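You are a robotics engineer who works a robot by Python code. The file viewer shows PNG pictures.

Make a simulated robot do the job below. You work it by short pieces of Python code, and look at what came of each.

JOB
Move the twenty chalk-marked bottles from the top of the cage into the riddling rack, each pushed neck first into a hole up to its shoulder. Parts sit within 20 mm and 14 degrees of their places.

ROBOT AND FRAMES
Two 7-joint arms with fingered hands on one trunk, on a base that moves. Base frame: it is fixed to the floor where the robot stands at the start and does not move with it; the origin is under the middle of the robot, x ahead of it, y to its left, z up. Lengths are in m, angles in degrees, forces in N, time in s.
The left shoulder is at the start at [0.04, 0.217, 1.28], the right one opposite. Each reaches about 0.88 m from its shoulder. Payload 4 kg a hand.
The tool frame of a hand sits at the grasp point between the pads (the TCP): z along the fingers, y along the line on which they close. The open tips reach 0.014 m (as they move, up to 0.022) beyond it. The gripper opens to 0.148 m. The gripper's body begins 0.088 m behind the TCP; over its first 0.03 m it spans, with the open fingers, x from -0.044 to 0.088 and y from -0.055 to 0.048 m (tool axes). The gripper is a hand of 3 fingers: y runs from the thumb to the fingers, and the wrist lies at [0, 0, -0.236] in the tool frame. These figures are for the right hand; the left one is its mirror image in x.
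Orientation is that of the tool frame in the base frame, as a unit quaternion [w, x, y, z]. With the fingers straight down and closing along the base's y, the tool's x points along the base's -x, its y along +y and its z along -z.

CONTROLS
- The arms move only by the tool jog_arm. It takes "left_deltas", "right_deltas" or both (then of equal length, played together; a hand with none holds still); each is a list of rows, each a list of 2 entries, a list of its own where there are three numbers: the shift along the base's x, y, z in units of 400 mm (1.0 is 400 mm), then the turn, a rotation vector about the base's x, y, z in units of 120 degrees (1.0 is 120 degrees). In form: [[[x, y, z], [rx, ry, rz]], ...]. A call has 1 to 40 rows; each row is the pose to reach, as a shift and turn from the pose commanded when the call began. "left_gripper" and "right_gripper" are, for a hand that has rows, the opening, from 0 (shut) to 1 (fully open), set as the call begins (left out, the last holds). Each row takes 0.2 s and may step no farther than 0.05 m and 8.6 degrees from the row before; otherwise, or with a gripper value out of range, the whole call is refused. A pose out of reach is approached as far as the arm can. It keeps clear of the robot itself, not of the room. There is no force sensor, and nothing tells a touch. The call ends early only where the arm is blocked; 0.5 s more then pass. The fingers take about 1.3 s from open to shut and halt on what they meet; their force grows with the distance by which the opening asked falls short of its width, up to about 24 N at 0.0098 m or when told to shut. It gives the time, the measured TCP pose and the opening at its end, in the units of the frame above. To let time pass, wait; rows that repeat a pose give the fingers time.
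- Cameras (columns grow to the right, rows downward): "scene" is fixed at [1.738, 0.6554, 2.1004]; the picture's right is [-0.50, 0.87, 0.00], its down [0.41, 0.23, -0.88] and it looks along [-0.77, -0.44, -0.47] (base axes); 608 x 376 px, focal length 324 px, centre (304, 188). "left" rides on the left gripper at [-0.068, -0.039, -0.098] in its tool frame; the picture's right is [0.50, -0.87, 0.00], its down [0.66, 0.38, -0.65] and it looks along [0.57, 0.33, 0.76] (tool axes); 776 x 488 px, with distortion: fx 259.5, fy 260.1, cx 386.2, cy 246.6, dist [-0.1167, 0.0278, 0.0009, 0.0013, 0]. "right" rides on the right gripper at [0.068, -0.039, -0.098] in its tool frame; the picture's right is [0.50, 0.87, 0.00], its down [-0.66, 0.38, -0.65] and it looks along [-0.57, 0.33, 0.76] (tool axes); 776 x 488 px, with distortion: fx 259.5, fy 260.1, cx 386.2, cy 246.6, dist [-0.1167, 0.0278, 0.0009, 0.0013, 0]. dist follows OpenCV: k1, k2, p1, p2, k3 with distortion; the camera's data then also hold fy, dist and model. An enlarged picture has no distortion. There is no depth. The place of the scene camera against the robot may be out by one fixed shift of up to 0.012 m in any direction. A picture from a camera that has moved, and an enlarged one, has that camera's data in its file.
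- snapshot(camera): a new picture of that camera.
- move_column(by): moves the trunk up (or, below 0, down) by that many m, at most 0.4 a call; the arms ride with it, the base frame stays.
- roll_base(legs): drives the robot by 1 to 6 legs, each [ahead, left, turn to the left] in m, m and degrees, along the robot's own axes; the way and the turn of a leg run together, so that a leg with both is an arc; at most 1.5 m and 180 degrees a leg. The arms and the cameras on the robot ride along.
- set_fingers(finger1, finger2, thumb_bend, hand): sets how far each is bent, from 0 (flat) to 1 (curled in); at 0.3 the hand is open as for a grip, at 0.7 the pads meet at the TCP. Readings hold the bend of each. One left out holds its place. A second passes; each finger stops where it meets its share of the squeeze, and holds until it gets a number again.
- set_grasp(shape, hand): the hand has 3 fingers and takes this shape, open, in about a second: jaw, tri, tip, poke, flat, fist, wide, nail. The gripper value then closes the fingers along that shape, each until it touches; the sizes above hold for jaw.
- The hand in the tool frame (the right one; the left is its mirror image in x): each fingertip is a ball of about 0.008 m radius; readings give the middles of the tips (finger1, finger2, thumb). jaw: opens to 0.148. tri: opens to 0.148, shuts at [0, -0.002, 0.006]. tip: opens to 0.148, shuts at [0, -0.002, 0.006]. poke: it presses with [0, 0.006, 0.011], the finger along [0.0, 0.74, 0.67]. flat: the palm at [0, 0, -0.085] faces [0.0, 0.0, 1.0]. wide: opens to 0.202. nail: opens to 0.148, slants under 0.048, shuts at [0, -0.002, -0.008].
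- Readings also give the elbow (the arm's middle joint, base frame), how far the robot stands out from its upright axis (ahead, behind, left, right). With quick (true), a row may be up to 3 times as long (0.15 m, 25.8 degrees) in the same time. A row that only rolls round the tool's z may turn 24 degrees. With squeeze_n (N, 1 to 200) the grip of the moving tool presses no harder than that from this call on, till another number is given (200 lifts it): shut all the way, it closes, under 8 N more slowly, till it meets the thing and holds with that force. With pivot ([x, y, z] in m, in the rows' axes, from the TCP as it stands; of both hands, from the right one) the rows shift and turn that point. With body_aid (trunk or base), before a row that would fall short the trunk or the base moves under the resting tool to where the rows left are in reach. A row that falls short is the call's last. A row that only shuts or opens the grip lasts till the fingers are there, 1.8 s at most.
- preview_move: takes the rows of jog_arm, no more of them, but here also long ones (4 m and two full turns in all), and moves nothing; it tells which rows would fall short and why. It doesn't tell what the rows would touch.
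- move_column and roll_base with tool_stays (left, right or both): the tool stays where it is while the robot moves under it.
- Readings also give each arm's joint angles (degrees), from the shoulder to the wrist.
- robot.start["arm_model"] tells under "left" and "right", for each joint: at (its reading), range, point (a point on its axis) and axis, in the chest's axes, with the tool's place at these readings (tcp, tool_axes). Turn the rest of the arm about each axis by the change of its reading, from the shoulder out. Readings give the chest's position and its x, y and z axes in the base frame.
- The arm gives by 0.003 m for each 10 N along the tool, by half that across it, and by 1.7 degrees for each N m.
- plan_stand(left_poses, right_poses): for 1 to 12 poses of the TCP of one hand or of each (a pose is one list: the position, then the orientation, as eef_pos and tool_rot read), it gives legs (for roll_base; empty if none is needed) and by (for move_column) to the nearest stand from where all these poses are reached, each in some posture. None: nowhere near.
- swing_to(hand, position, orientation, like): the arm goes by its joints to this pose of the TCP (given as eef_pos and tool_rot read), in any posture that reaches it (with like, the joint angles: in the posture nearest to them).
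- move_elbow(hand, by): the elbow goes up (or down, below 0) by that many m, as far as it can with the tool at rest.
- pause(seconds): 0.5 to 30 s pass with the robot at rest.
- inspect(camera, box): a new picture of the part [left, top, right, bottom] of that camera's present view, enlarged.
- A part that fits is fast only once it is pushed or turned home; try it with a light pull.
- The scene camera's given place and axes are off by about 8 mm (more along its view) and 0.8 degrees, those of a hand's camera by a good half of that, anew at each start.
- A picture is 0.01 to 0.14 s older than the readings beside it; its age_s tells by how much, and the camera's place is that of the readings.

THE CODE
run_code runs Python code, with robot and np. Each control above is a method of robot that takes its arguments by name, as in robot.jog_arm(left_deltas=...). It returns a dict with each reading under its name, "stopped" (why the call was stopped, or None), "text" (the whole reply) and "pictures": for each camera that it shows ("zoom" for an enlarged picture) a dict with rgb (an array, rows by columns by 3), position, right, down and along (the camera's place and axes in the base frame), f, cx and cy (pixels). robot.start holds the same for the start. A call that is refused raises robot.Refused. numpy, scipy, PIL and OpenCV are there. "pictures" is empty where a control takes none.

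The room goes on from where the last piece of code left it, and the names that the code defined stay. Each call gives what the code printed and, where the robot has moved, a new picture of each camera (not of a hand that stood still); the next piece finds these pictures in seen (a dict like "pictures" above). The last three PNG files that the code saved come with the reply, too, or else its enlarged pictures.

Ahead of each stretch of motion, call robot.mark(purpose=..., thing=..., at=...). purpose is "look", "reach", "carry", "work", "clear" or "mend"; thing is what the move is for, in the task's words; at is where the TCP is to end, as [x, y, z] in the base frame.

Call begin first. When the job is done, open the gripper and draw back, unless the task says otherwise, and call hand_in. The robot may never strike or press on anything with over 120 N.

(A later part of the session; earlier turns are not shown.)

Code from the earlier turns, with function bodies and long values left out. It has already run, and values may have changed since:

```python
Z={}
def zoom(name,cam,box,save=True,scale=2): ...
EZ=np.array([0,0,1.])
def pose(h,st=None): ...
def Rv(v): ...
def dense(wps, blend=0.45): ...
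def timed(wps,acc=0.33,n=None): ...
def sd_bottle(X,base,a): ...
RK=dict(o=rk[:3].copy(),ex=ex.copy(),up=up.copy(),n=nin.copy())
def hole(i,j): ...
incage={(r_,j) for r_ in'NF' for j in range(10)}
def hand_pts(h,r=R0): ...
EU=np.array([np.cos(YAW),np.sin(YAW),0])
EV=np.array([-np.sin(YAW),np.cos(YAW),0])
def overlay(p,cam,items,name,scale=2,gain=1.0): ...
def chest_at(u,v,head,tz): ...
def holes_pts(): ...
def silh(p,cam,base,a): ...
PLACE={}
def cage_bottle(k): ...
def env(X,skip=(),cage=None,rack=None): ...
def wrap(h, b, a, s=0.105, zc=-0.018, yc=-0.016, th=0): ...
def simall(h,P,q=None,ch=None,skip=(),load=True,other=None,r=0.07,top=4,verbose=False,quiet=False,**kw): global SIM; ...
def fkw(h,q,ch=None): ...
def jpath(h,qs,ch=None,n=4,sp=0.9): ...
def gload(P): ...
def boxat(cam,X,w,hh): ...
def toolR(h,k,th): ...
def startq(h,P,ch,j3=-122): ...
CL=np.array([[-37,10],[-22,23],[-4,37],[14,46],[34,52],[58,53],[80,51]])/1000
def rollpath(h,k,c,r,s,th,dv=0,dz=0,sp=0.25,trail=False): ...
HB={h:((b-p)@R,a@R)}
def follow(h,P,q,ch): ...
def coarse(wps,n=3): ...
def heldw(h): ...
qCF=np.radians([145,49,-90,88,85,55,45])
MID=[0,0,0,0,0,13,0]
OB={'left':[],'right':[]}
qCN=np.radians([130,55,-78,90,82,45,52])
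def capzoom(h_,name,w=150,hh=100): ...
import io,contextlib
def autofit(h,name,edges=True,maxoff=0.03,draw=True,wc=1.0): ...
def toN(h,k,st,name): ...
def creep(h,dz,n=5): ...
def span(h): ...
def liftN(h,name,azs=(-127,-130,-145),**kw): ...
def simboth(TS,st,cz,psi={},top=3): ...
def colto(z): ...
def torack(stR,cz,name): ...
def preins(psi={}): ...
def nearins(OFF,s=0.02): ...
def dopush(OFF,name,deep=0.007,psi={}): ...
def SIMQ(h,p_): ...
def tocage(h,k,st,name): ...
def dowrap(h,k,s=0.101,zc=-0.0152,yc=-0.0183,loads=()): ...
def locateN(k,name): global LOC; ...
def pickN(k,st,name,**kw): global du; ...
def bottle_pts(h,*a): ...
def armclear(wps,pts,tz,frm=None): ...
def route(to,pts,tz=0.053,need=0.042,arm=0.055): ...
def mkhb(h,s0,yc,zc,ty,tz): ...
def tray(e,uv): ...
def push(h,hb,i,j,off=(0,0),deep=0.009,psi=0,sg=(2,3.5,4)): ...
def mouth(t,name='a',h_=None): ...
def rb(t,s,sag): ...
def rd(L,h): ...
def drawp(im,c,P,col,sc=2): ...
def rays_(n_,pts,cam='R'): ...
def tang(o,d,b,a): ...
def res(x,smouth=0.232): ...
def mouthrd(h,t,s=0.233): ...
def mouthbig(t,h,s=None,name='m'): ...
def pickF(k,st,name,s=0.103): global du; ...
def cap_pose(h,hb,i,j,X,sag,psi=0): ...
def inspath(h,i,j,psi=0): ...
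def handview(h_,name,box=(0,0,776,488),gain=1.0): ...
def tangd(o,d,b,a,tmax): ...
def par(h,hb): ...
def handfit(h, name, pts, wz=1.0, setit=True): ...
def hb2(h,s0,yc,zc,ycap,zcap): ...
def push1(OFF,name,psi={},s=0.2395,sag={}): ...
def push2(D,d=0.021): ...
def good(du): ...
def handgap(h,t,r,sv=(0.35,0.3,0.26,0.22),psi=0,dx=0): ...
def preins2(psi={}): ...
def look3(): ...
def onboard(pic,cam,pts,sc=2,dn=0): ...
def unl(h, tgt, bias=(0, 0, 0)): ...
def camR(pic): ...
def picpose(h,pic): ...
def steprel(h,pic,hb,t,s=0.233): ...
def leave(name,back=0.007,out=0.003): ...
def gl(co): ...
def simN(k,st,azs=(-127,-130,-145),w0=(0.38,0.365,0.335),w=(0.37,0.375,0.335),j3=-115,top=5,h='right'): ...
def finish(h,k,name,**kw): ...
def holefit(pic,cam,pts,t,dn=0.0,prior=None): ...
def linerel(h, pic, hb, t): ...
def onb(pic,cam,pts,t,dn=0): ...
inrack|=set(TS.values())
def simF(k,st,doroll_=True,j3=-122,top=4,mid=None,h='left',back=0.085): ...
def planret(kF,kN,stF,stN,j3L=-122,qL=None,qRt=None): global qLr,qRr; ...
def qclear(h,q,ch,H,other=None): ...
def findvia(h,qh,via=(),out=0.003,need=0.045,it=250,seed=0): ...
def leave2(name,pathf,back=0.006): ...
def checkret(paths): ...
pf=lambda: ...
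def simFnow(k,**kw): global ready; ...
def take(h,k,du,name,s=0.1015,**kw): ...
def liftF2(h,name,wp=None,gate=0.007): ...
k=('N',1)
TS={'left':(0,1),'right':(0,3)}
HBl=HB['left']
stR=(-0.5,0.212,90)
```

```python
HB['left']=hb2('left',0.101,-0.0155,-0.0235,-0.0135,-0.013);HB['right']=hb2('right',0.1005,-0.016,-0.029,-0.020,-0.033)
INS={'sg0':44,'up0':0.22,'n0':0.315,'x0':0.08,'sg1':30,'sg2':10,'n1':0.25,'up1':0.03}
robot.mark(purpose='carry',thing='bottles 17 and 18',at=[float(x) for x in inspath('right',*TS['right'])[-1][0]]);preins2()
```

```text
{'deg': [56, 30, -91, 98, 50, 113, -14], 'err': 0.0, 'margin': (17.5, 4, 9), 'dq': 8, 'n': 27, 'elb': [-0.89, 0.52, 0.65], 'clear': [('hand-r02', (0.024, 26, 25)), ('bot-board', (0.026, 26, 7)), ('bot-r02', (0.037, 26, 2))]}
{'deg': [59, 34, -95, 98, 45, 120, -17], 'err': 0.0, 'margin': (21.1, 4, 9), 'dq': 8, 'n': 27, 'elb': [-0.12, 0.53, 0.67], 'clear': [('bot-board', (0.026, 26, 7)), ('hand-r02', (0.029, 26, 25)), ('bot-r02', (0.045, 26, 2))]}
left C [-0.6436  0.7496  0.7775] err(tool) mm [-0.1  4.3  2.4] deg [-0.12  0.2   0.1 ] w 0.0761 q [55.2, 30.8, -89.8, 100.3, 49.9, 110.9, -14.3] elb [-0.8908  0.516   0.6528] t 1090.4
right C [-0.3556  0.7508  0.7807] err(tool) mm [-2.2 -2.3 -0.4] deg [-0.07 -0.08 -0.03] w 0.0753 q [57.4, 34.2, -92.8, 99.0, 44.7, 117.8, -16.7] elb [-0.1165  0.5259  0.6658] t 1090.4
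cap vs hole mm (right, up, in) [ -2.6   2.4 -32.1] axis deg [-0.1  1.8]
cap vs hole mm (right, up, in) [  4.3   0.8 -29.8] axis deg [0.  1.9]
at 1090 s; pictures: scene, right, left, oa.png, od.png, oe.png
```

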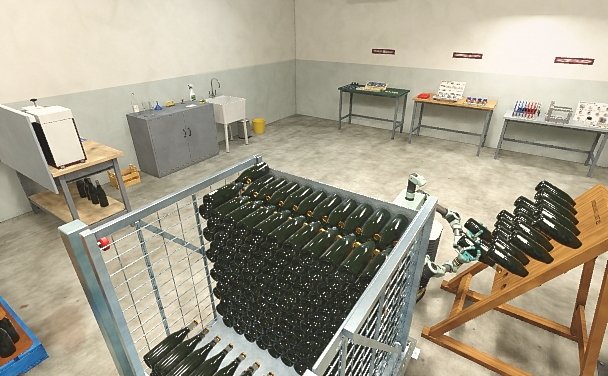

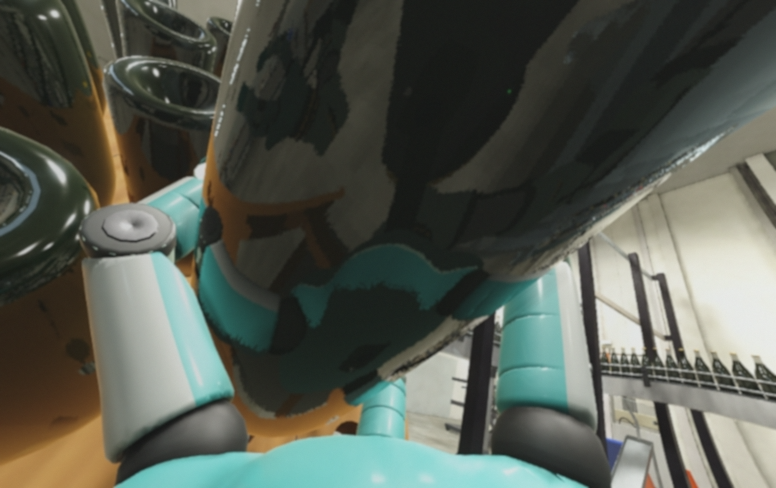

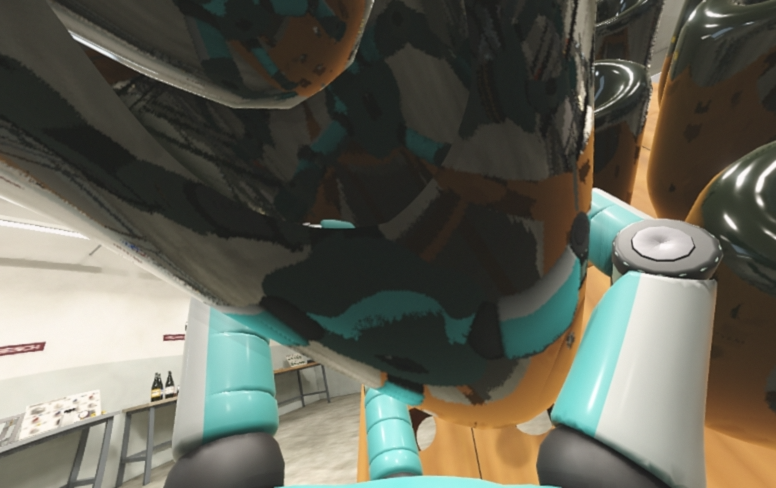

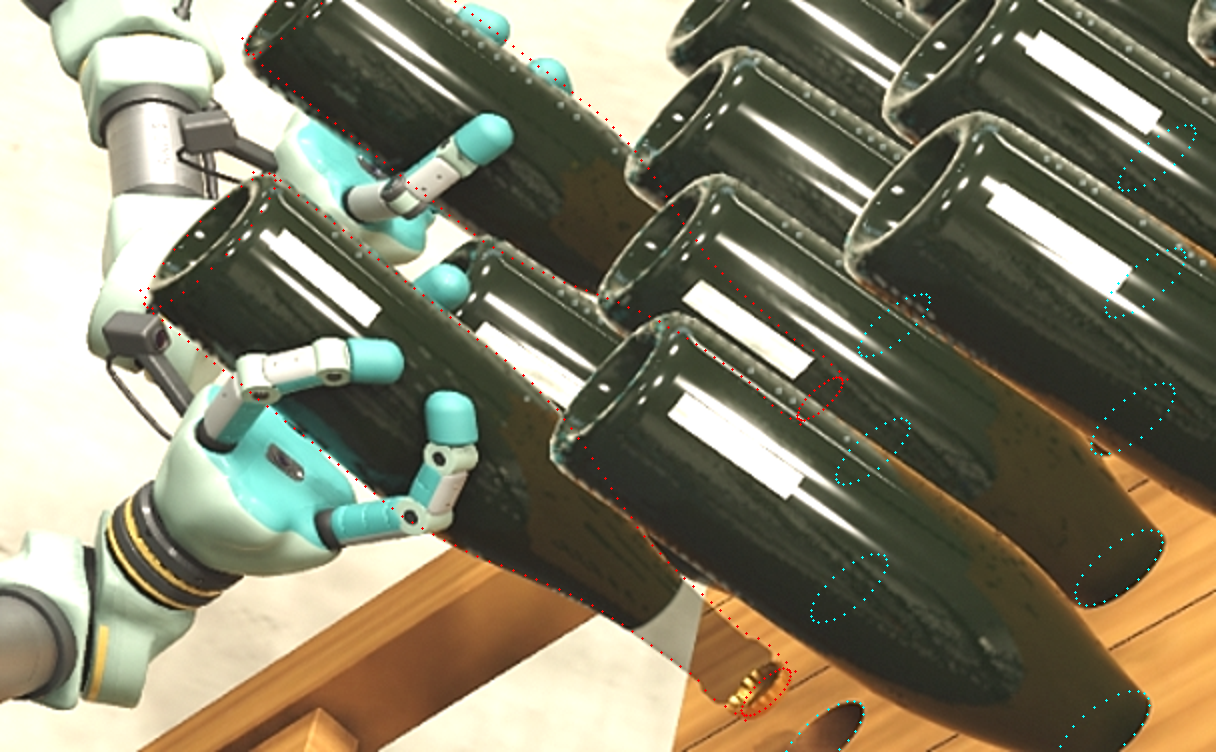

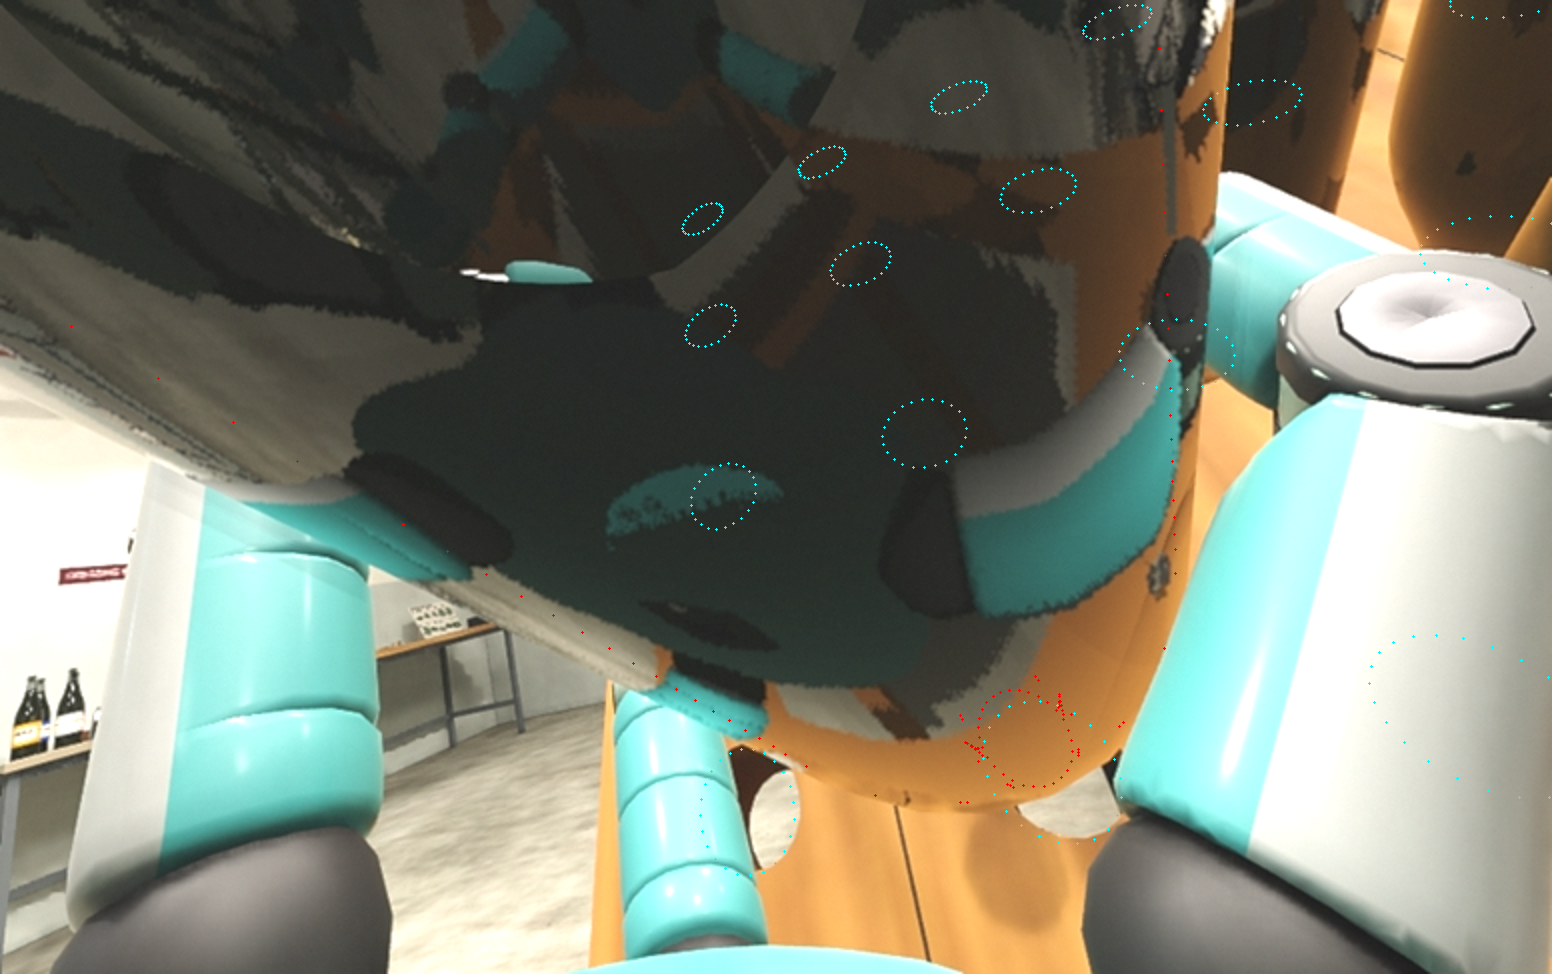

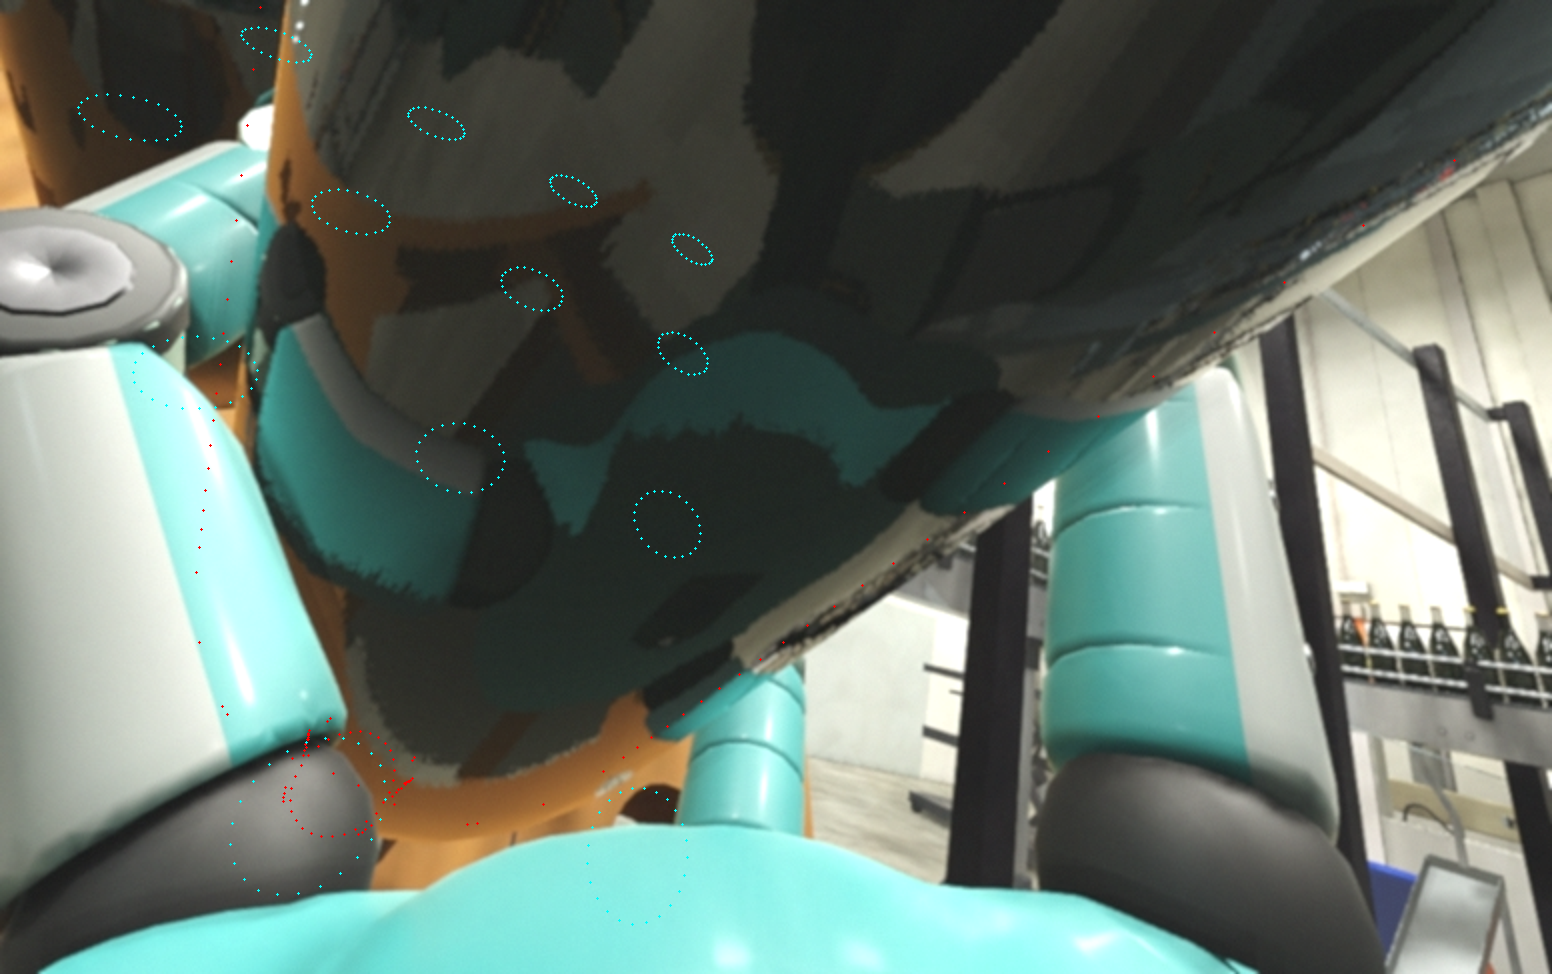

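```python
pl=[(10,382),(148,461),(370,567),(500,628),(612,680),(725,735),(800,770),(897,803),(960,811),(1018,806),(1103,767),(1190,540),(1198,440),(1205,370),(1220,175),(1234,10)]
pr=[(285,10),(273,100),(261,210),(243,360),(234,430),(1550,130),(1420,227),(1295,315),(1055,482),(950,552),(800,657),(692,733),(600,797),(520,830),(450,841),(395,838)]
a1=handfit('left','d',pl,0.01,False);a2=handfit('right','e',pr,0.3,False);HB['left']=a1;HB['right']=a2
def relinfo(h,pic,t):
    p,R=pose(h);a=R@HB[h][1];rdg=1000*np.array([(p+R@HB[h][0]+a*0.233-hole(*t))@RK[k_] for k_ in('ex','up')]);pc_=np.array(linerel(h,pic,HB[h],t)[0])
    print(h,'step by picture',pc_,'by reading',rdg.round(1),'picture-reading',(pc_-rdg).round(1))
relinfo('left',Z['d'],(0,1));relinfo('right',Z['e'],(0,3))
for dn in(0,-0.004):
    print(dn,'L',holefit(Z['d'],'L',[(1018,808),(1035,826),(1060,836),(1090,837),(1110,829),(1122,785),(1116,765)],(0,1),dn),holefit(Z['d'],'L',[(745,745),(780,755),(797,785),(800,815),(790,848),(765,868)],(0,0),dn))
    print(dn,'R',holefit(Z['e'],'R',[(394,843),(386,856),(378,865)],(0,3),dn,(0.006,0.0015)),holefit(Z['e'],'R',[(621,812),(635,792),(655,784),(675,790)],(0,4),dn))
print(onb(Z['d'],'L',[(896,806),(928,958)],(0,1)),onb(Z['e'],'R',[(514,833),(511,843)],(0,3),-0.004))
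with contextlib.redirect_stdout(io.StringIO()): zoom('a','scene',boxat('scene',hole(0,3)-0.05*RK['n'],50,34),save=False)
overlay(Z['a'],'S',[(silh(Z['a'],'S',*heldw('right')),(255,0,0)),(holes_pts(),(0,255,255))],'oa',gain=1.3,scale=2)
```

```text
left was [ 0.101  -0.0155 -0.0235  0.5299  2.7829] cap [ 0.2157 -0.0135 -0.013 ] 
  now [ 0.1001 -0.016  -0.0267  0.8679  5.033 ] cap [ 0.2161 -0.0127 -0.0077] res [-1.1  0.2  0.3  0.3  0.2  0.6  0.6 -1.2 -0.6  0.2  0.8 -0.2 -0.2  0.1 -0.   0.1 -0.5  0.  -0. ]
right was [ 0.1005 -0.016  -0.029  -1.0583 -1.0583] cap [-0.2164 -0.02   -0.033 ] 
  now [ 0.1007 -0.0147 -0.0296 -0.4453 -1.0425] cap [-0.2163 -0.0163 -0.0335] res [-0.1  0.1 -0.1 -0.   0.1 -0.5  0.2  0.3  0.3 -0.2 -0.1  0.   0.1 -0.1  0.  -0.   0.1 -0.1 -0.1]
left step by picture [-2.   2.4] by reading [-2.8  1.8] picture-reading [0.8 0.6]
right step by picture [ 8.4 -3.1] by reading [ 7.  -2.6] picture-reading [ 1.4 -0.5]
0 L (array([0.0014, 0.0018]), array([-1.7, -0.1,  0. ,  0.5,  1.1, -0.5, -1.5])) (array([0.003 , 0.0016]), array([ 0. ,  0.1, -0.2, -0.1,  0.2, -0.1]))
0 R (array([ 0.0079, -0.0004]), array([-0.1,  0.1, -0. ])) (array([0.0093, 0.0023]), array([-0.5,  0.4,  0.4, -0.4]))
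-0.004 L (array([0.0015, 0.0013]), array([-1.8, -0.2,  0.1,  0.6,  1.2, -0.6, -1.6])) (array([0.0044, 0.0007]), array([-0.2,  0.1, -0.1, -0. ,  0.2, -0.3]))
-0.004 R (array([ 0.0074, -0.0012]), array([-0.1,  0.1, -0. ])) (array([0.0076, 0.001 ]), array([-0.5,  0.4,  0.4, -0.5]))
[[-59.7, -5.6], [-60.0, -49.0]] [[70.4, -0.1], [70.1, -3.2]]
at 1090 s; pictures: oa.png
```

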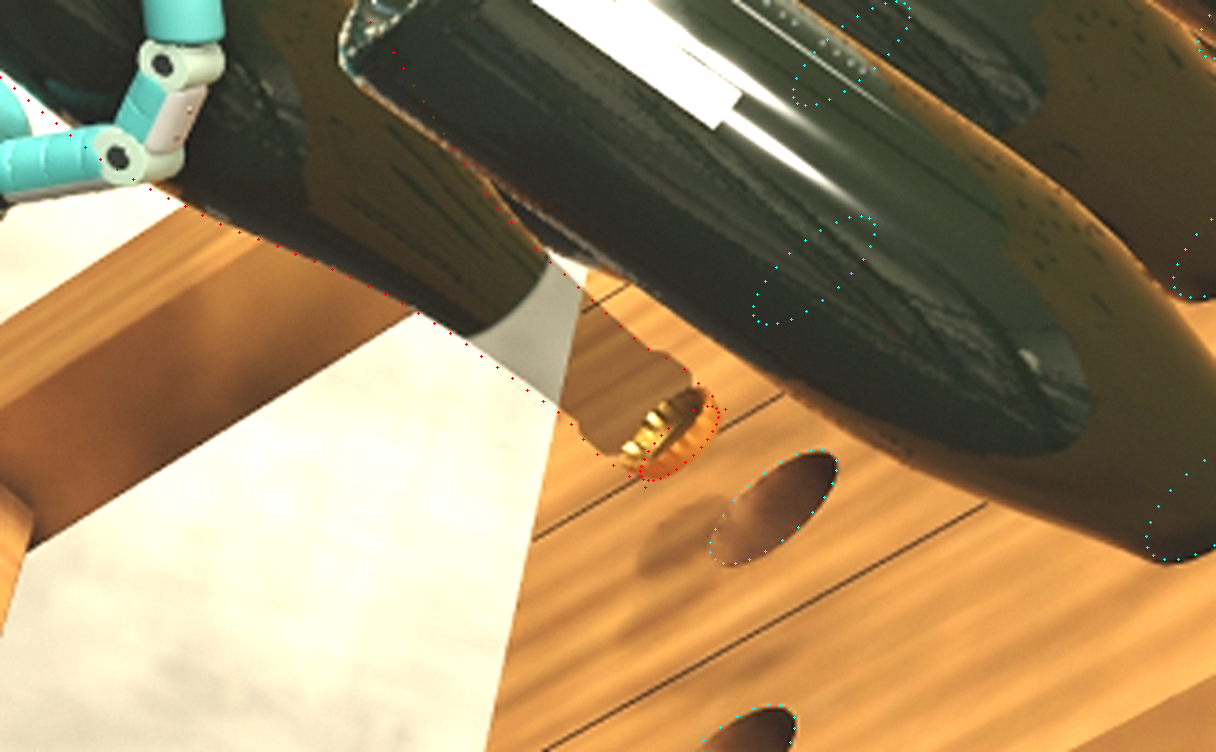

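```python
with contextlib.redirect_stdout(io.StringIO()): capzoom('left','b',200,130)
```

```text
at 1090 s; pictures: ob.png
```

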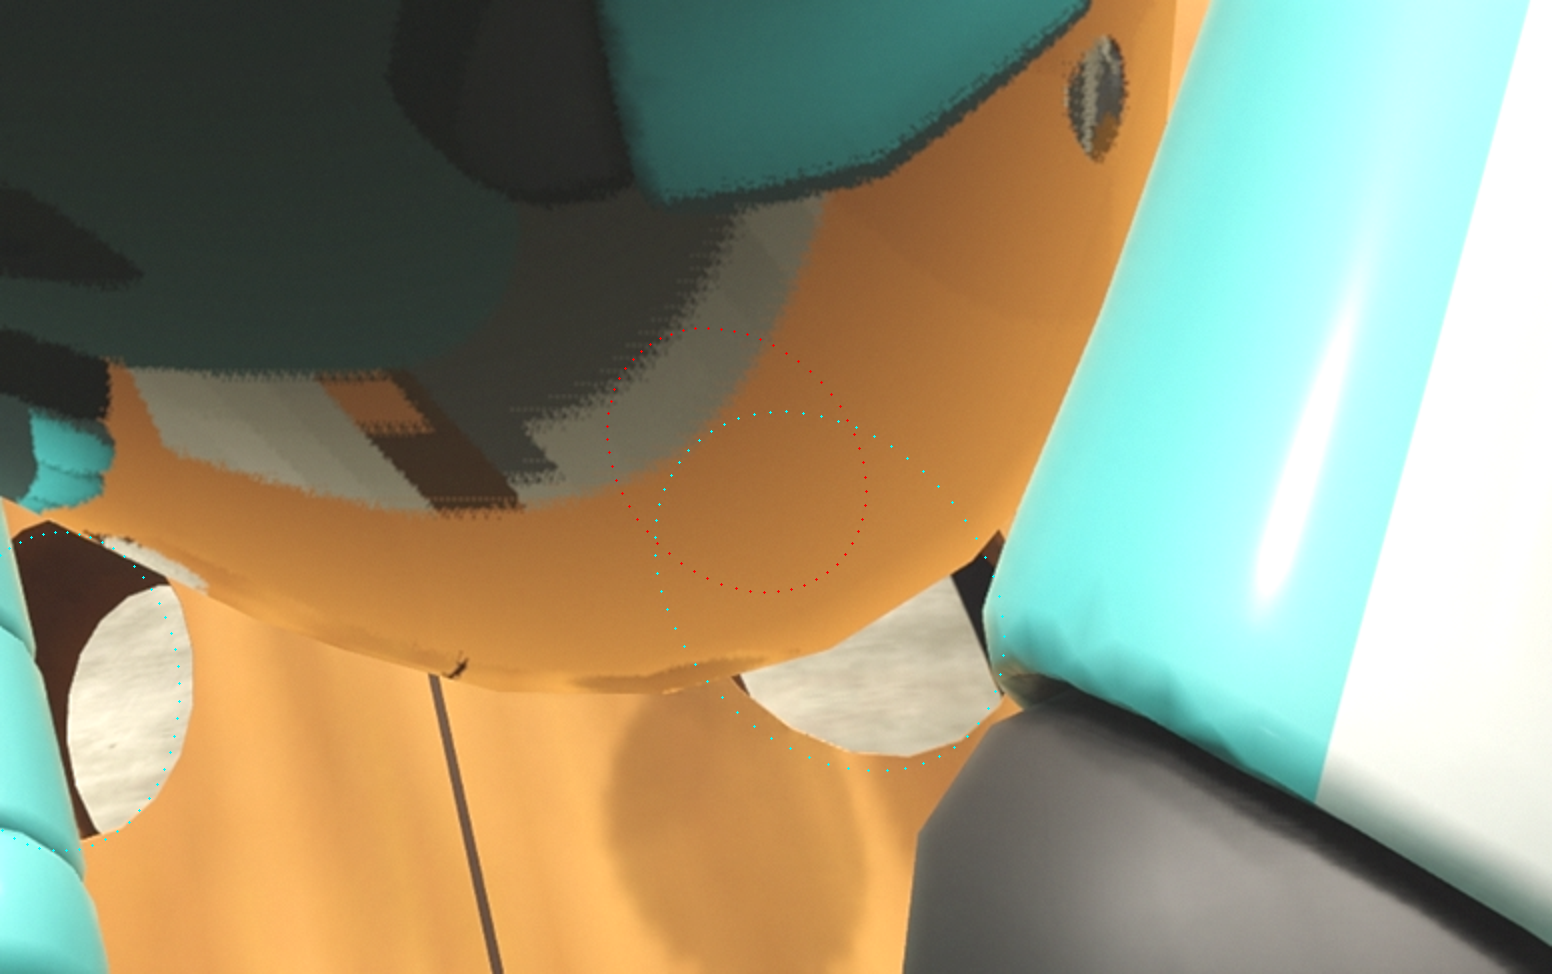

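```python
ho,rr_=holefit(Z['b'],'L',[(733,677),(750,698),(790,728),(845,752),(908,757),(960,742),(1002,697),(999,531)],(0,1));print(ho,rr_)
print(holefit(Z['b'],'L',[(12,540),(48,521),(182,600),(193,665),(188,730),(165,790),(125,828),(82,839)],(0,0)))
assert np.abs(rr_).max()<0.8
OFF={'left':(ho[0]-0.0008,ho[1]-0.0006),'right':(0.0043,0.0022)};print(OFF)
push1(OFF,'bottles 17 and 18',sag={'left':3,'right':3})
mouthbig(TS['right'],'right');handview('left','d',(150,130,700,476),1.3)
```

```text
[0.0028 0.0012] [-0.2  0.2  0.2  0.1 -0.1 -0.  -0.3  0.3]
(array([0.0031, 0.0016]), array([ 0.6,  0.5,  0.4, -0.3, -0.2,  0.5,  0.6,  0.3]))
{'left': (np.float64(0.0020250911211930176), np.float64(0.0005872328011706363)), 'right': (0.0043, 0.0022)}
{'deg': [59, 19, -94, 68, 54, 114, 6], 'err': 0.0, 'margin': (42.4, 2, 10), 'dq': 5, 'n': 11, 'elb': [-0.82, 0.55, 0.65], 'clear': [('hand-r02', (0.01, 4, 25)), ('hand-board', (0.063, 10, 5)), ('hand-r11', (0.066, 8, 10))]}
{'deg': [60, 21, -97, 62, 47, 124, 4], 'err': 0.0, 'margin': (40.0, 6, 10), 'dq': 5, 'n': 11, 'elb': [-0.19, 0.56, 0.66], 'clear': [('hand-r02', (0.015, 7, 25)), ('hand-r13', (0.061, 4, 20)), ('hand-board', (0.062, 10, 15))]}
left C [-0.6387  0.8439  0.7212] err(tool) mm [0.4 3.3 0.1] deg [-0.17  0.41 -0.14] w 0.0762 q [57.9, 20.0, -93.9, 69.0, 53.0, 114.4, 5.2] elb [-0.8263  0.5451  0.6522] t 1093.6
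right C [-0.3574  0.8446  0.7311] err(tool) mm [-1.2 -2.9  1.7] deg [-0.09 -0.41 -0.02] w 0.0752 q [59.5, 21.9, -96.1, 64.7, 47.0, 123.2, 2.9] elb [-0.1909  0.5554  0.6569] t 1093.6
step vs mouth mm [ 3.6 -2.6 -6.2] axis [0.23 2.78]
step vs mouth mm [ 3.6  3.2 -7.7] axis [-0.01  2.67]
at 1096 s; pictures: scene, right, left, m.png, od.png
```

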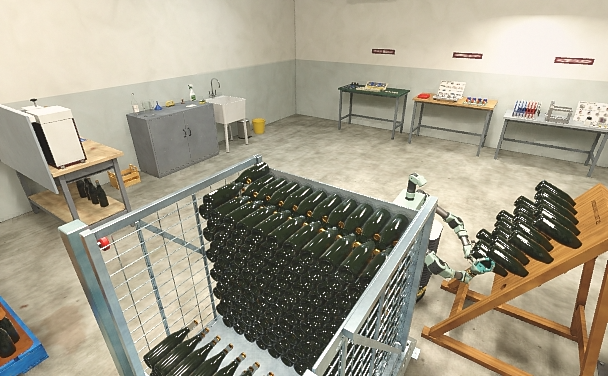

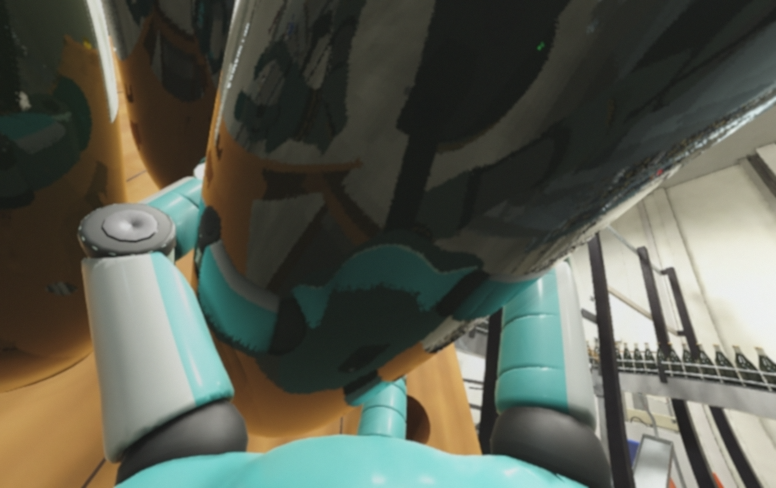

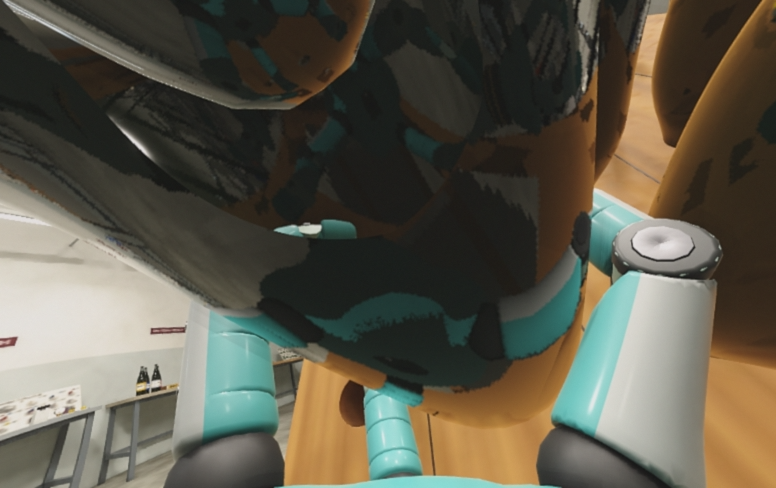

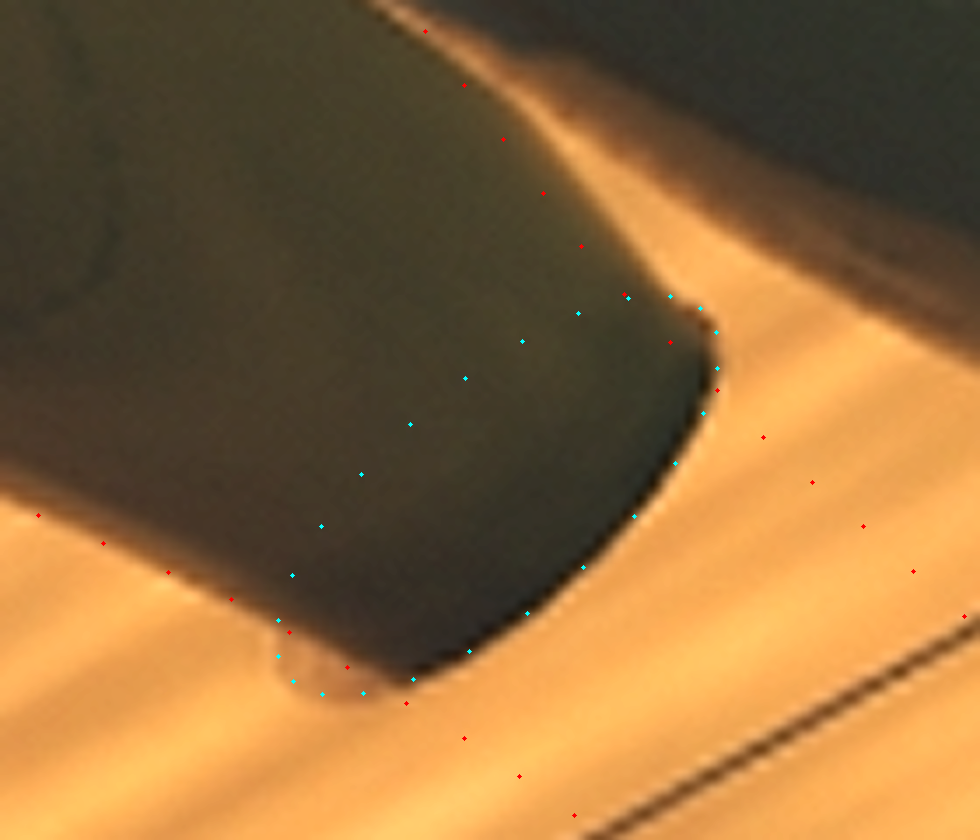

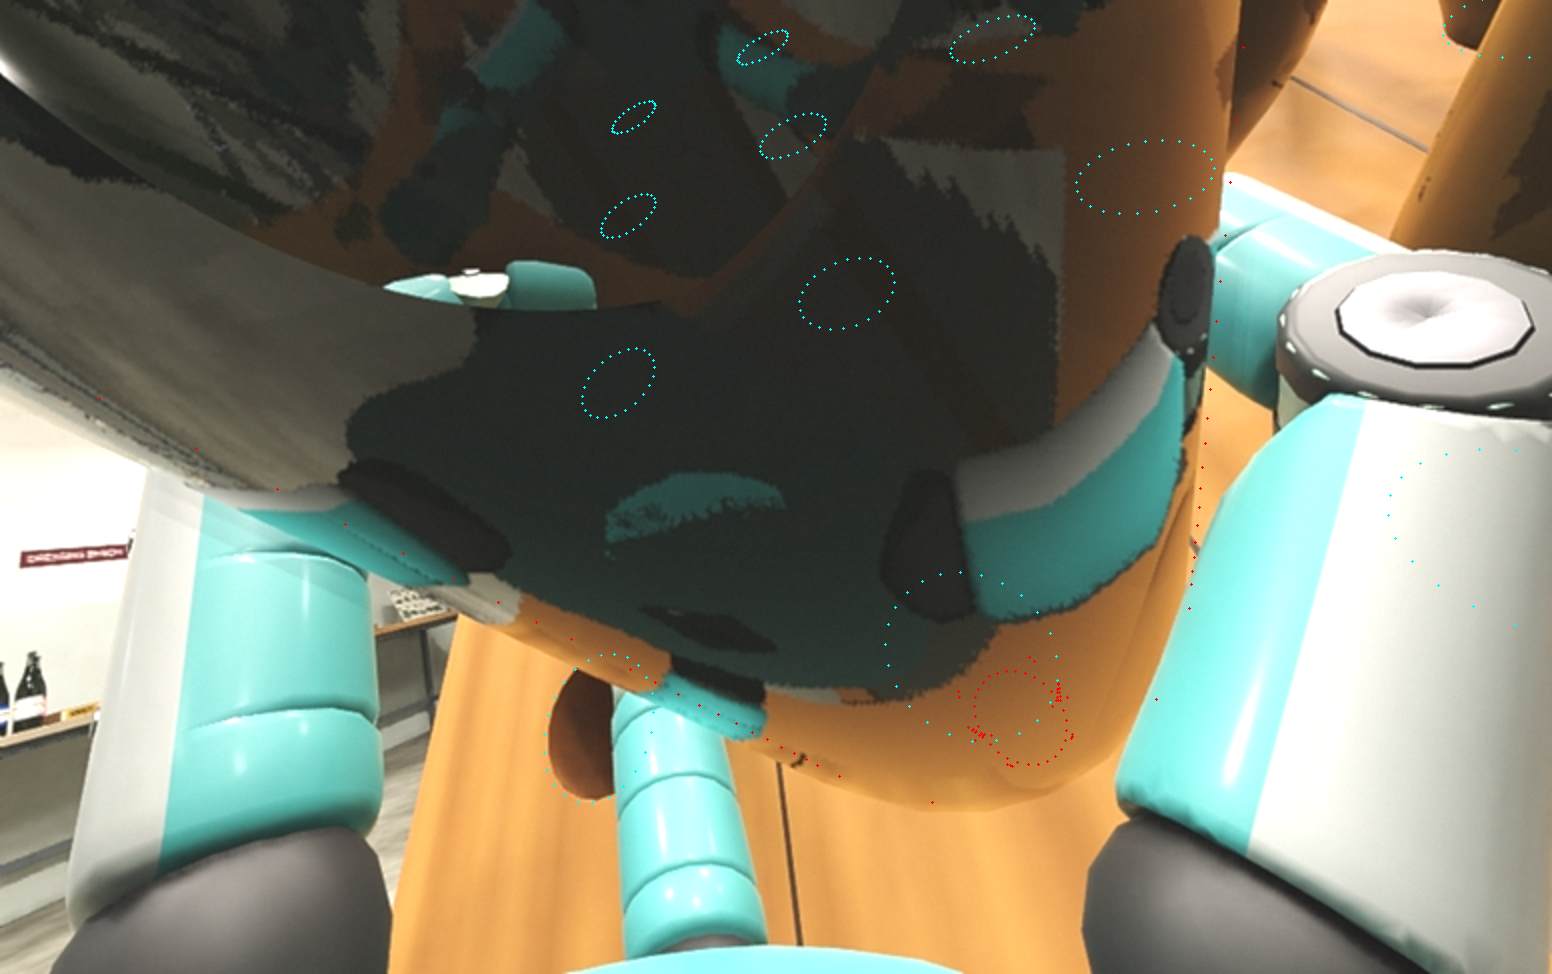

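```python
pl=[(10,388),(148,466),(370,572),(500,631),(612,684),(725,737),(800,771),(897,803),(960,811),(1020,804),(1085,777),(1192,540),(1199,440),(1205,370),(1223,175),(1240,10)]
a1=handfit('left','d',pl,0.01,False);HB['left']=a1;relinfo('left',Z['d'],(0,1))
print(holefit(Z['d'],'L',[(578,670),(558,697),(550,735),(555,772),(575,795),(610,798)],(0,0)),onb(Z['d'],'L',[(779,765),(800,943)],(0,1)))
```

```text
left was [ 0.1001 -0.016  -0.0267  0.8645  5.0132] cap [ 0.2161 -0.0127 -0.0077] 
  now [ 0.1004 -0.0159 -0.0268  0.9834  5.2158] cap [ 0.2156 -0.0122 -0.0072] res [-1.2  0.   0.4  0.3  0.5  0.7  0.7 -1.2 -0.6  0.   0.5  0.3 -0.1 -0.2 -0.1  0.1  0.2  0.  -0. ]
left step by picture [ 2.3 -3. ] by reading [ 3.3 -2.3] picture-reading [-1.  -0.7]
(array([0.0022, 0.0006]), array([-0.1,  0.6, -0.2, -0.1, -0.2,  0.4])) [[-60.4, -20.3], [-60.5, -57.9]]
at 1096 s; pictures: none, as the robot has not moved
```

```python
push2({'left':(0,0.0024),'right':(0.0003,-0.0015)},d=0.0205)
```

```text
left C [-0.6374  0.8588  0.7172] err(tool) mm [-5.4  1.9  1.4] deg [ 0.09  0.33 -0.74] w 0.0759 q [58.5, 17.0, -94.6, 61.6, 54.5, 114.1, 10.3] elb [-0.809   0.5529  0.6517] t 1100.5
right C [-0.3563  0.8552  0.7223] err(tool) mm [ 5.7 -2.1  1.3] deg [-0.02 -0.33 -0.04] w 0.075 q [59.4, 18.8, -96.8, 56.8, 48.3, 123.5, 7.5] elb [-0.2064  0.5621  0.6563] t 1100.5
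cap vs hole mm (right, up, in) [ 6.9  6.2 92. ] axis deg [0.7 3. ]
cap vs hole mm (right, up, in) [ 4.8  5.1 89.8] axis deg [0.  2.8]
[-0.4929, 0.2492, 0.8387] [-0.4923, 0.254, 0.8391]
at 1102 s; pictures: scene, right, left, oa.png
```

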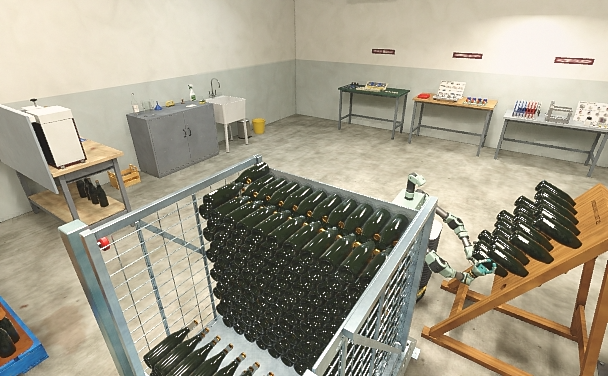

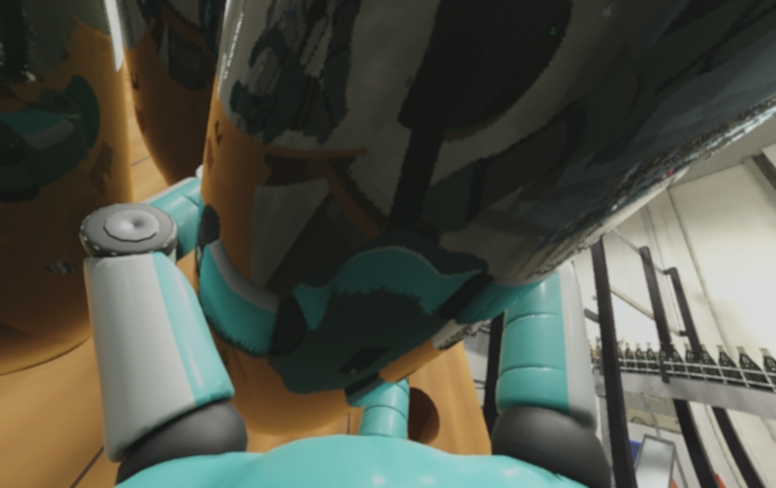

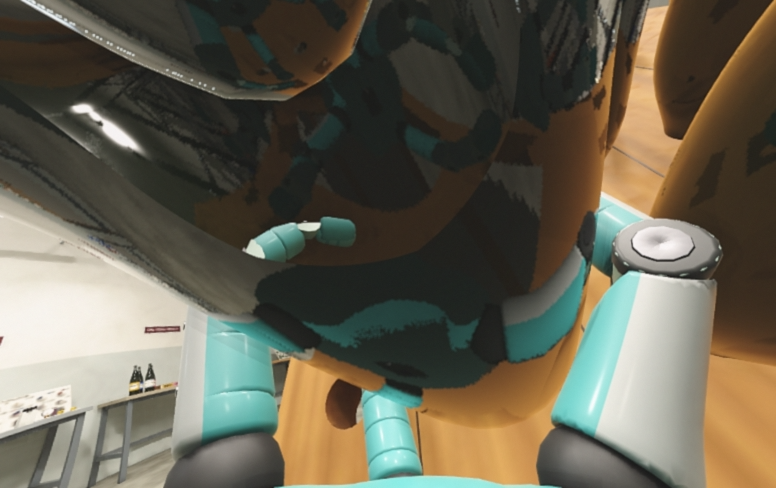

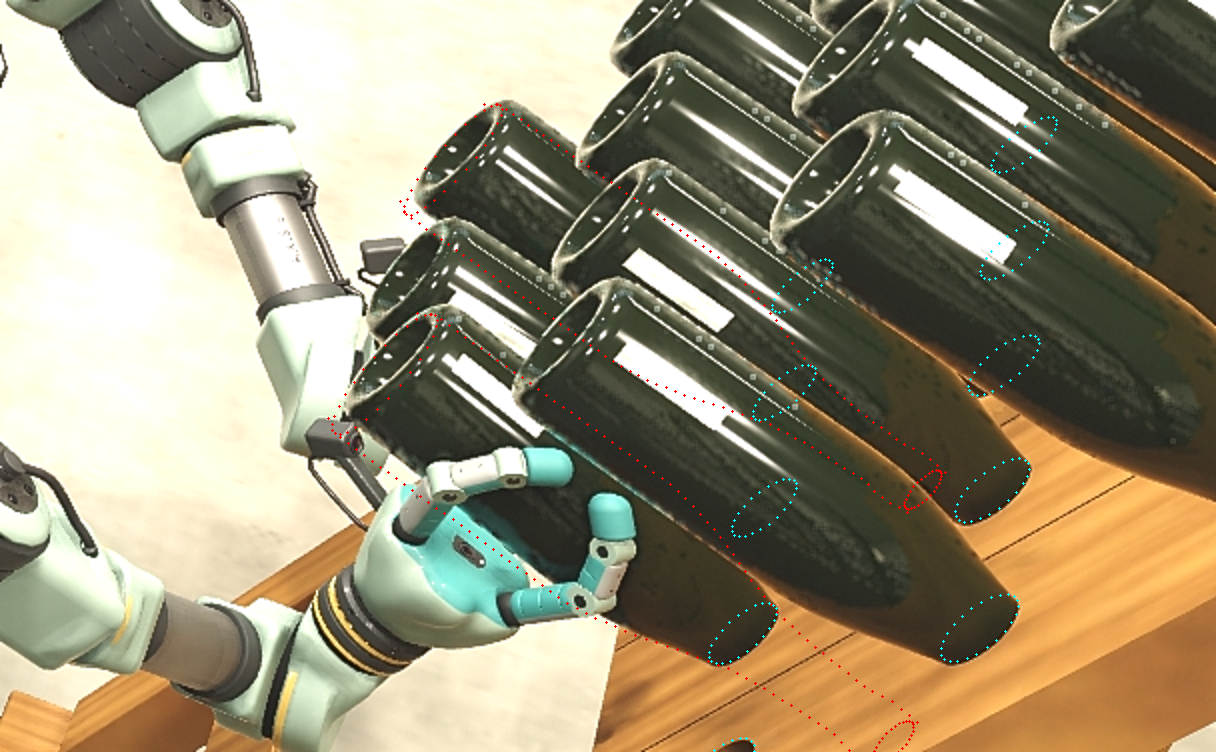

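```python
inrack|=set(TS.values());print(incage)
def rollN0(r=0.075,s=0.092,th=(28,33),h='right',k=('N',0)):
    app,rl=rollpath(h,k,CL,r,s,th);pa=app[-1]
    app=[(pa[0]+0.075*EZ+0.022*EV,pa[1],0.7,0.015),(pa[0]+0.02*EZ+0.005*EV,pa[1],0.3,0.006),pa];return app,rl
def railgap(P,r,h='right'):
    H=hand_pts(h,r);o=[]
    for p,R in P:
        X=p+H[:,:3]@R.T;d=env(X,skip=('low','board'),cage=(),rack=())['railR']-H[:,3];o.append([d[:10].min(),d[10:20].min(),d[20:30].min(),d[30:].min()])
    o=np.array(o);return np.round(o.min(0),4),o.argmin(0)
for r_,s_,th_ in((0.075,0.092,(28,33)),(0.078,0.093,(28,33)),(0.078,0.093,(29,36)),(0.082,0.095,(30,35)),(0.072,0.09,(28,36))):
    app,rl=rollN0(r_,s_,th_);P=[d[:2] for d in dense(app+rl)];print(r_,s_,th_,'finger1,finger2,thumb,rest',railgap(P,r_),len(P))
# lead finger's links against the tip, in the cage's v,z plane: proven set-up against the new one
for r_,t_ in((0.061,16),(0.075,28),(0.078,29)):
    R=toolR('right',('N',0),t_);H=hand_pts('right',r_)[:6,:3]@R.T;print(r_,t_,np.round(1000*np.column_stack([(H-H[0])@EV,(H-H[0])@EZ]),1).tolist())
```

```text
{('N', 0), ('F', 0)}
0.075 0.092 (28, 33) finger1,finger2,thumb,rest (array([0.0054, 0.0054, 0.0198, 0.0628]), array([ 78,  78, 210, 125])) 426
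0.078 0.093 (28, 33) finger1,finger2,thumb,rest (array([0.0054, 0.0054, 0.0239, 0.0635]), array([ 78,  78, 212, 125])) 426
0.078 0.093 (29, 36) finger1,finger2,thumb,rest (array([0.0054, 0.0054, 0.0252, 0.0639]), array([ 78,  78, 209, 125])) 426
0.082 0.095 (30, 35) finger1,finger2,thumb,rest (array([0.0054, 0.0054, 0.0308, 0.0652]), array([ 78,  78, 138, 125])) 426
0.072 0.09 (28, 36) finger1,finger2,thumb,rest (array([0.0054, 0.0054, 0.0163, 0.0622]), array([ 78,  78, 207, 125])) 426
0.061 16 [[0.0, 0.0], [4.9, 10.5], [9.9, 21.1], [13.5, 31.5], [17.2, 41.9], [20.9, 52.3]]
0.075 28 [[0.0, 0.0], [4.9, 10.4], [9.8, 20.8], [14.3, 30.9], [18.7, 41.0], [23.1, 51.1]]
0.078 29 [[0.0, 0.0], [4.6, 10.6], [9.3, 21.2], [13.5, 31.4], [17.6, 41.7], [21.8, 51.9]]
at 1102 s; pictures: none, as the robot has not moved
```

```python
def F0pose(du=0.0,s=0.1015,zc=-0.0140,yc=-0.0183):
    b,a=cage_bottle(('F',0));return wrap('left',b+du*EU,a,s=s,zc=zc,yc=yc)
def F0hover(p,R): return p+0.17*EZ-0.11*EU+0.05*EV,Rv(np.radians(8)*np.cross(-EZ,-EV))@R
def F0app(p,R): return [(p+0.075*EZ-0.035*EU,R,0.6,0.02),(p+0.04*EZ-0.008*EU,R,0.35,0.01),(p,R,0.22)]
def F0up(p,R,q,ch,mid=MID):
    u1=[(p+0.008*EZ,R,0.1,0.002),(p+0.055*EZ-0.004*EU+0.012*EV,R,0.4,0.02),(p+0.118*EZ-0.085*EU+0.10*EV,R,0.8)]
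    qa=follow('left',coarse([(p,R)]+u1),q,ch)[-1];return u1+jpath('left',[qa,(qa+qCF)/2+np.radians(mid),qCF],ch=ch,n=3)
def simF0(st,j3=-112,q=None,mid=MID):
    h='left';ch=chest_at(*st,0.053);p,R=F0pose();q=startq(h,F0hover(p,R),ch,j3) if q is None else q;print(st,np.degrees(q).round())
    P=timed([(*fkw(h,q,ch),0.5)]+F0app(p,R),0.2)
    q2=simall(h,P,q=q,ch=ch,load=False,r=0.08,cage=[('N',0),('F',0)],rack=(),quiet=True,top=6);print('   wrap m',SIM['margin'],SIM['err'],SIM['deg'],'q4min',np.degrees(SIM['Q'])[:,3].min().round(),[(a,b[0]) for a,b in SIM['clear']])
    hb_=HB[h];HB[h]=mkhb(h,0.102,-0.019,-0.016,0,0)
    try:
        P=timed([(p,R,0.2)]+F0up(p,R,q2,ch,mid),0.25);simall(h,P,q=q2,ch=ch,load=True,r=0.05,cage=[('N',0)],rack=(),quiet=True,top=8)
        print('   up m',SIM['margin'],SIM['err'],SIM['deg'],'q4min',np.degrees(SIM['Q'])[:,3].min().round(),[(a,b[:2]) for a,b in SIM['clear'] if 'low' not in a],gload(P))
        Bp=bottle_pts(h);print('   bot-N0 by row',[round(float((sd_bottle(p_+Bp[:,:3]@R_.T,*cage_bottle(('N',0)))-Bp[:,3]).min()),3) for p_,R_ in P[:10]])
    except Exception as e: print('   up ERR',e)
    finally: HB[h]=hb_
    return q
print(F0hover(*F0pose())[1][:,2]@EV)
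for st in((-0.052,-0.18,-63),(-0.055,-0.18,-66),(-0.058,-0.18,-69),(-0.062,-0.18,-72),(-0.06,-0.172,-66)): simF0(st)
```

```text
-0.13917310096006547
(-0.052, -0.18, -63) [ 143.   55. -114.   70. -125.  145.  -70.]
   wrap m (19.7, 6, 0) 0.0001 [115, 49, -111, 45, -121, 124, -76] q4min 42.0 [('hand-F0', 0.002), ('hand-lowF', 0.004), ('arm-gate', 0.021), ('hand-railR', 0.036), ('hand-lowN', 0.047), ('hand-stack', 0.049)]
   up m (15.7, 6, 9) 0.0001 [133, 48, -70, 88, 81, 43, 47] q4min 42.0 [('bot-N0', (-0.001, 0)), ('arm-gate', (0.021, 0)), ('bot-stack', (0.034, 0)), ('hand-railR', (0.037, 0)), ('hand-stack', (0.053, 0))] thumb 0.35 fingers 0.26 axial -1.00..-0.00
   bot-N0 by row [-0.001, 0.001, 0.008, 0.02, 0.04, 0.067, 0.094, 0.117, 0.121, 0.112]
(-0.055, -0.18, -66) [ 145.   59. -114.   72. -133.  152.  -74.]
   wrap m (14.0, 6, 0) 0.0001 [116, 54, -110, 48, -125, 127, -76] q4min 46.0 [('hand-F0', 0.002), ('hand-lowF', 0.004), ('arm-gate', 0.021), ('hand-railR', 0.036), ('hand-lowN', 0.047), ('hand-stack', 0.049)]
   up m (11.0, 6, 8) 0.0001 [136, 48, -75, 88, 82, 45, 46] q4min 45.0 [('bot-N0', (-0.001, 0)), ('arm-gate', (0.021, 0)), ('bot-stack', (0.034, 0)), ('hand-railR', (0.037, 0)), ('hand-stack', (0.053, 0))] thumb 0.35 fingers 0.27 axial -0.99..-0.00
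   bot-N0 by row [-0.001, 0.001, 0.008, 0.02, 0.041, 0.068, 0.095, 0.118, 0.121, 0.111]
(-0.058, -0.18, -69) [ 147.   63. -113.   73. -143.  160.  -81.]
   wrap m (5.7, 6, 0) 0.0001 [116, 59, -107, 51, -131, 130, -78] q4min 49.0 [('hand-F0', 0.002), ('hand-lowF', 0.004), ('arm-gate', 0.022), ('hand-railR', 0.036), ('hand-lowN', 0.047), ('hand-stack', 0.049)]
   up m (4.6, 6, 8) 0.0001 [135, 48, -73, 88, 82, 44, 47] q4min 48.0 [('bot-N0', (-0.001, 0)), ('arm-gate', (0.022, 35)), ('bot-stack', (0.034, 0)), ('hand-railR', (0.037, 0)), ('hand-stack', (0.053, 0))] thumb 0.35 fingers 0.28 axial -0.99..-0.00
   bot-N0 by row [-0.001, 0.001, 0.008, 0.021, 0.042, 0.069, 0.096, 0.119, 0.12, 0.111]
(-0.062, -0.18, -72) [ 156.   65. -122.   74. -143.  161.  -82.]
   wrap m (5.0, 6, 0) 0.0001 [121, 63, -113, 53, -129, 129, -77] q4min 51.0 [('hand-F0', 0.002), ('hand-lowF', 0.004), ('arm-gate', 0.023), ('hand-railR', 0.036), ('hand-lowN', 0.047), ('hand-stack', 0.049)]
   up m (1.0, 6, 8) 0.0001 [137, 48, -77, 88, 83, 47, 46] q4min 50.0 [('bot-N0', (-0.001, 0)), ('arm-gate', (0.023, 35)), ('bot-stack', (0.034, 0)), ('hand-railR', (0.037, 0)), ('hand-stack', (0.053, 0))] thumb 0.35 fingers 0.28 axial -0.99..-0.00
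   bot-N0 by row [-0.001, 0.001, 0.009, 0.022, 0.043, 0.071, 0.098, 0.121, 0.119, 0.111]
(-0.06, -0.172, -66) [ 144.   58. -113.   69. -132.  151.  -75.]
   wrap m (15.0, 6, 0) 0.0001 [114, 52, -109, 43, -125, 127, -79] q4min 41.0 [('hand-F0', 0.002), ('hand-lowF', 0.004), ('arm-gate', 0.024), ('hand-railR', 0.036), ('hand-lowN', 0.047), ('hand-stack', 0.049)]
   up m (11.9, 6, 8) 0.0001 [133, 48, -70, 88, 81, 43, 47] q4min 40.0 [('bot-N0', (-0.001, 0)), ('arm-gate', (0.024, 0)), ('bot-stack', (0.034, 0)), ('hand-railR', (0.037, 0)), ('hand-stack', (0.053, 0))] thumb 0.35 fingers 0.28 axial -0.99..-0.00
   bot-N0 by row [-0.001, 0.001, 0.008, 0.021, 0.041, 0.069, 0.095, 0.118, 0.12, 0.11]
at 1102 s; pictures: none, as the robot has not moved
```

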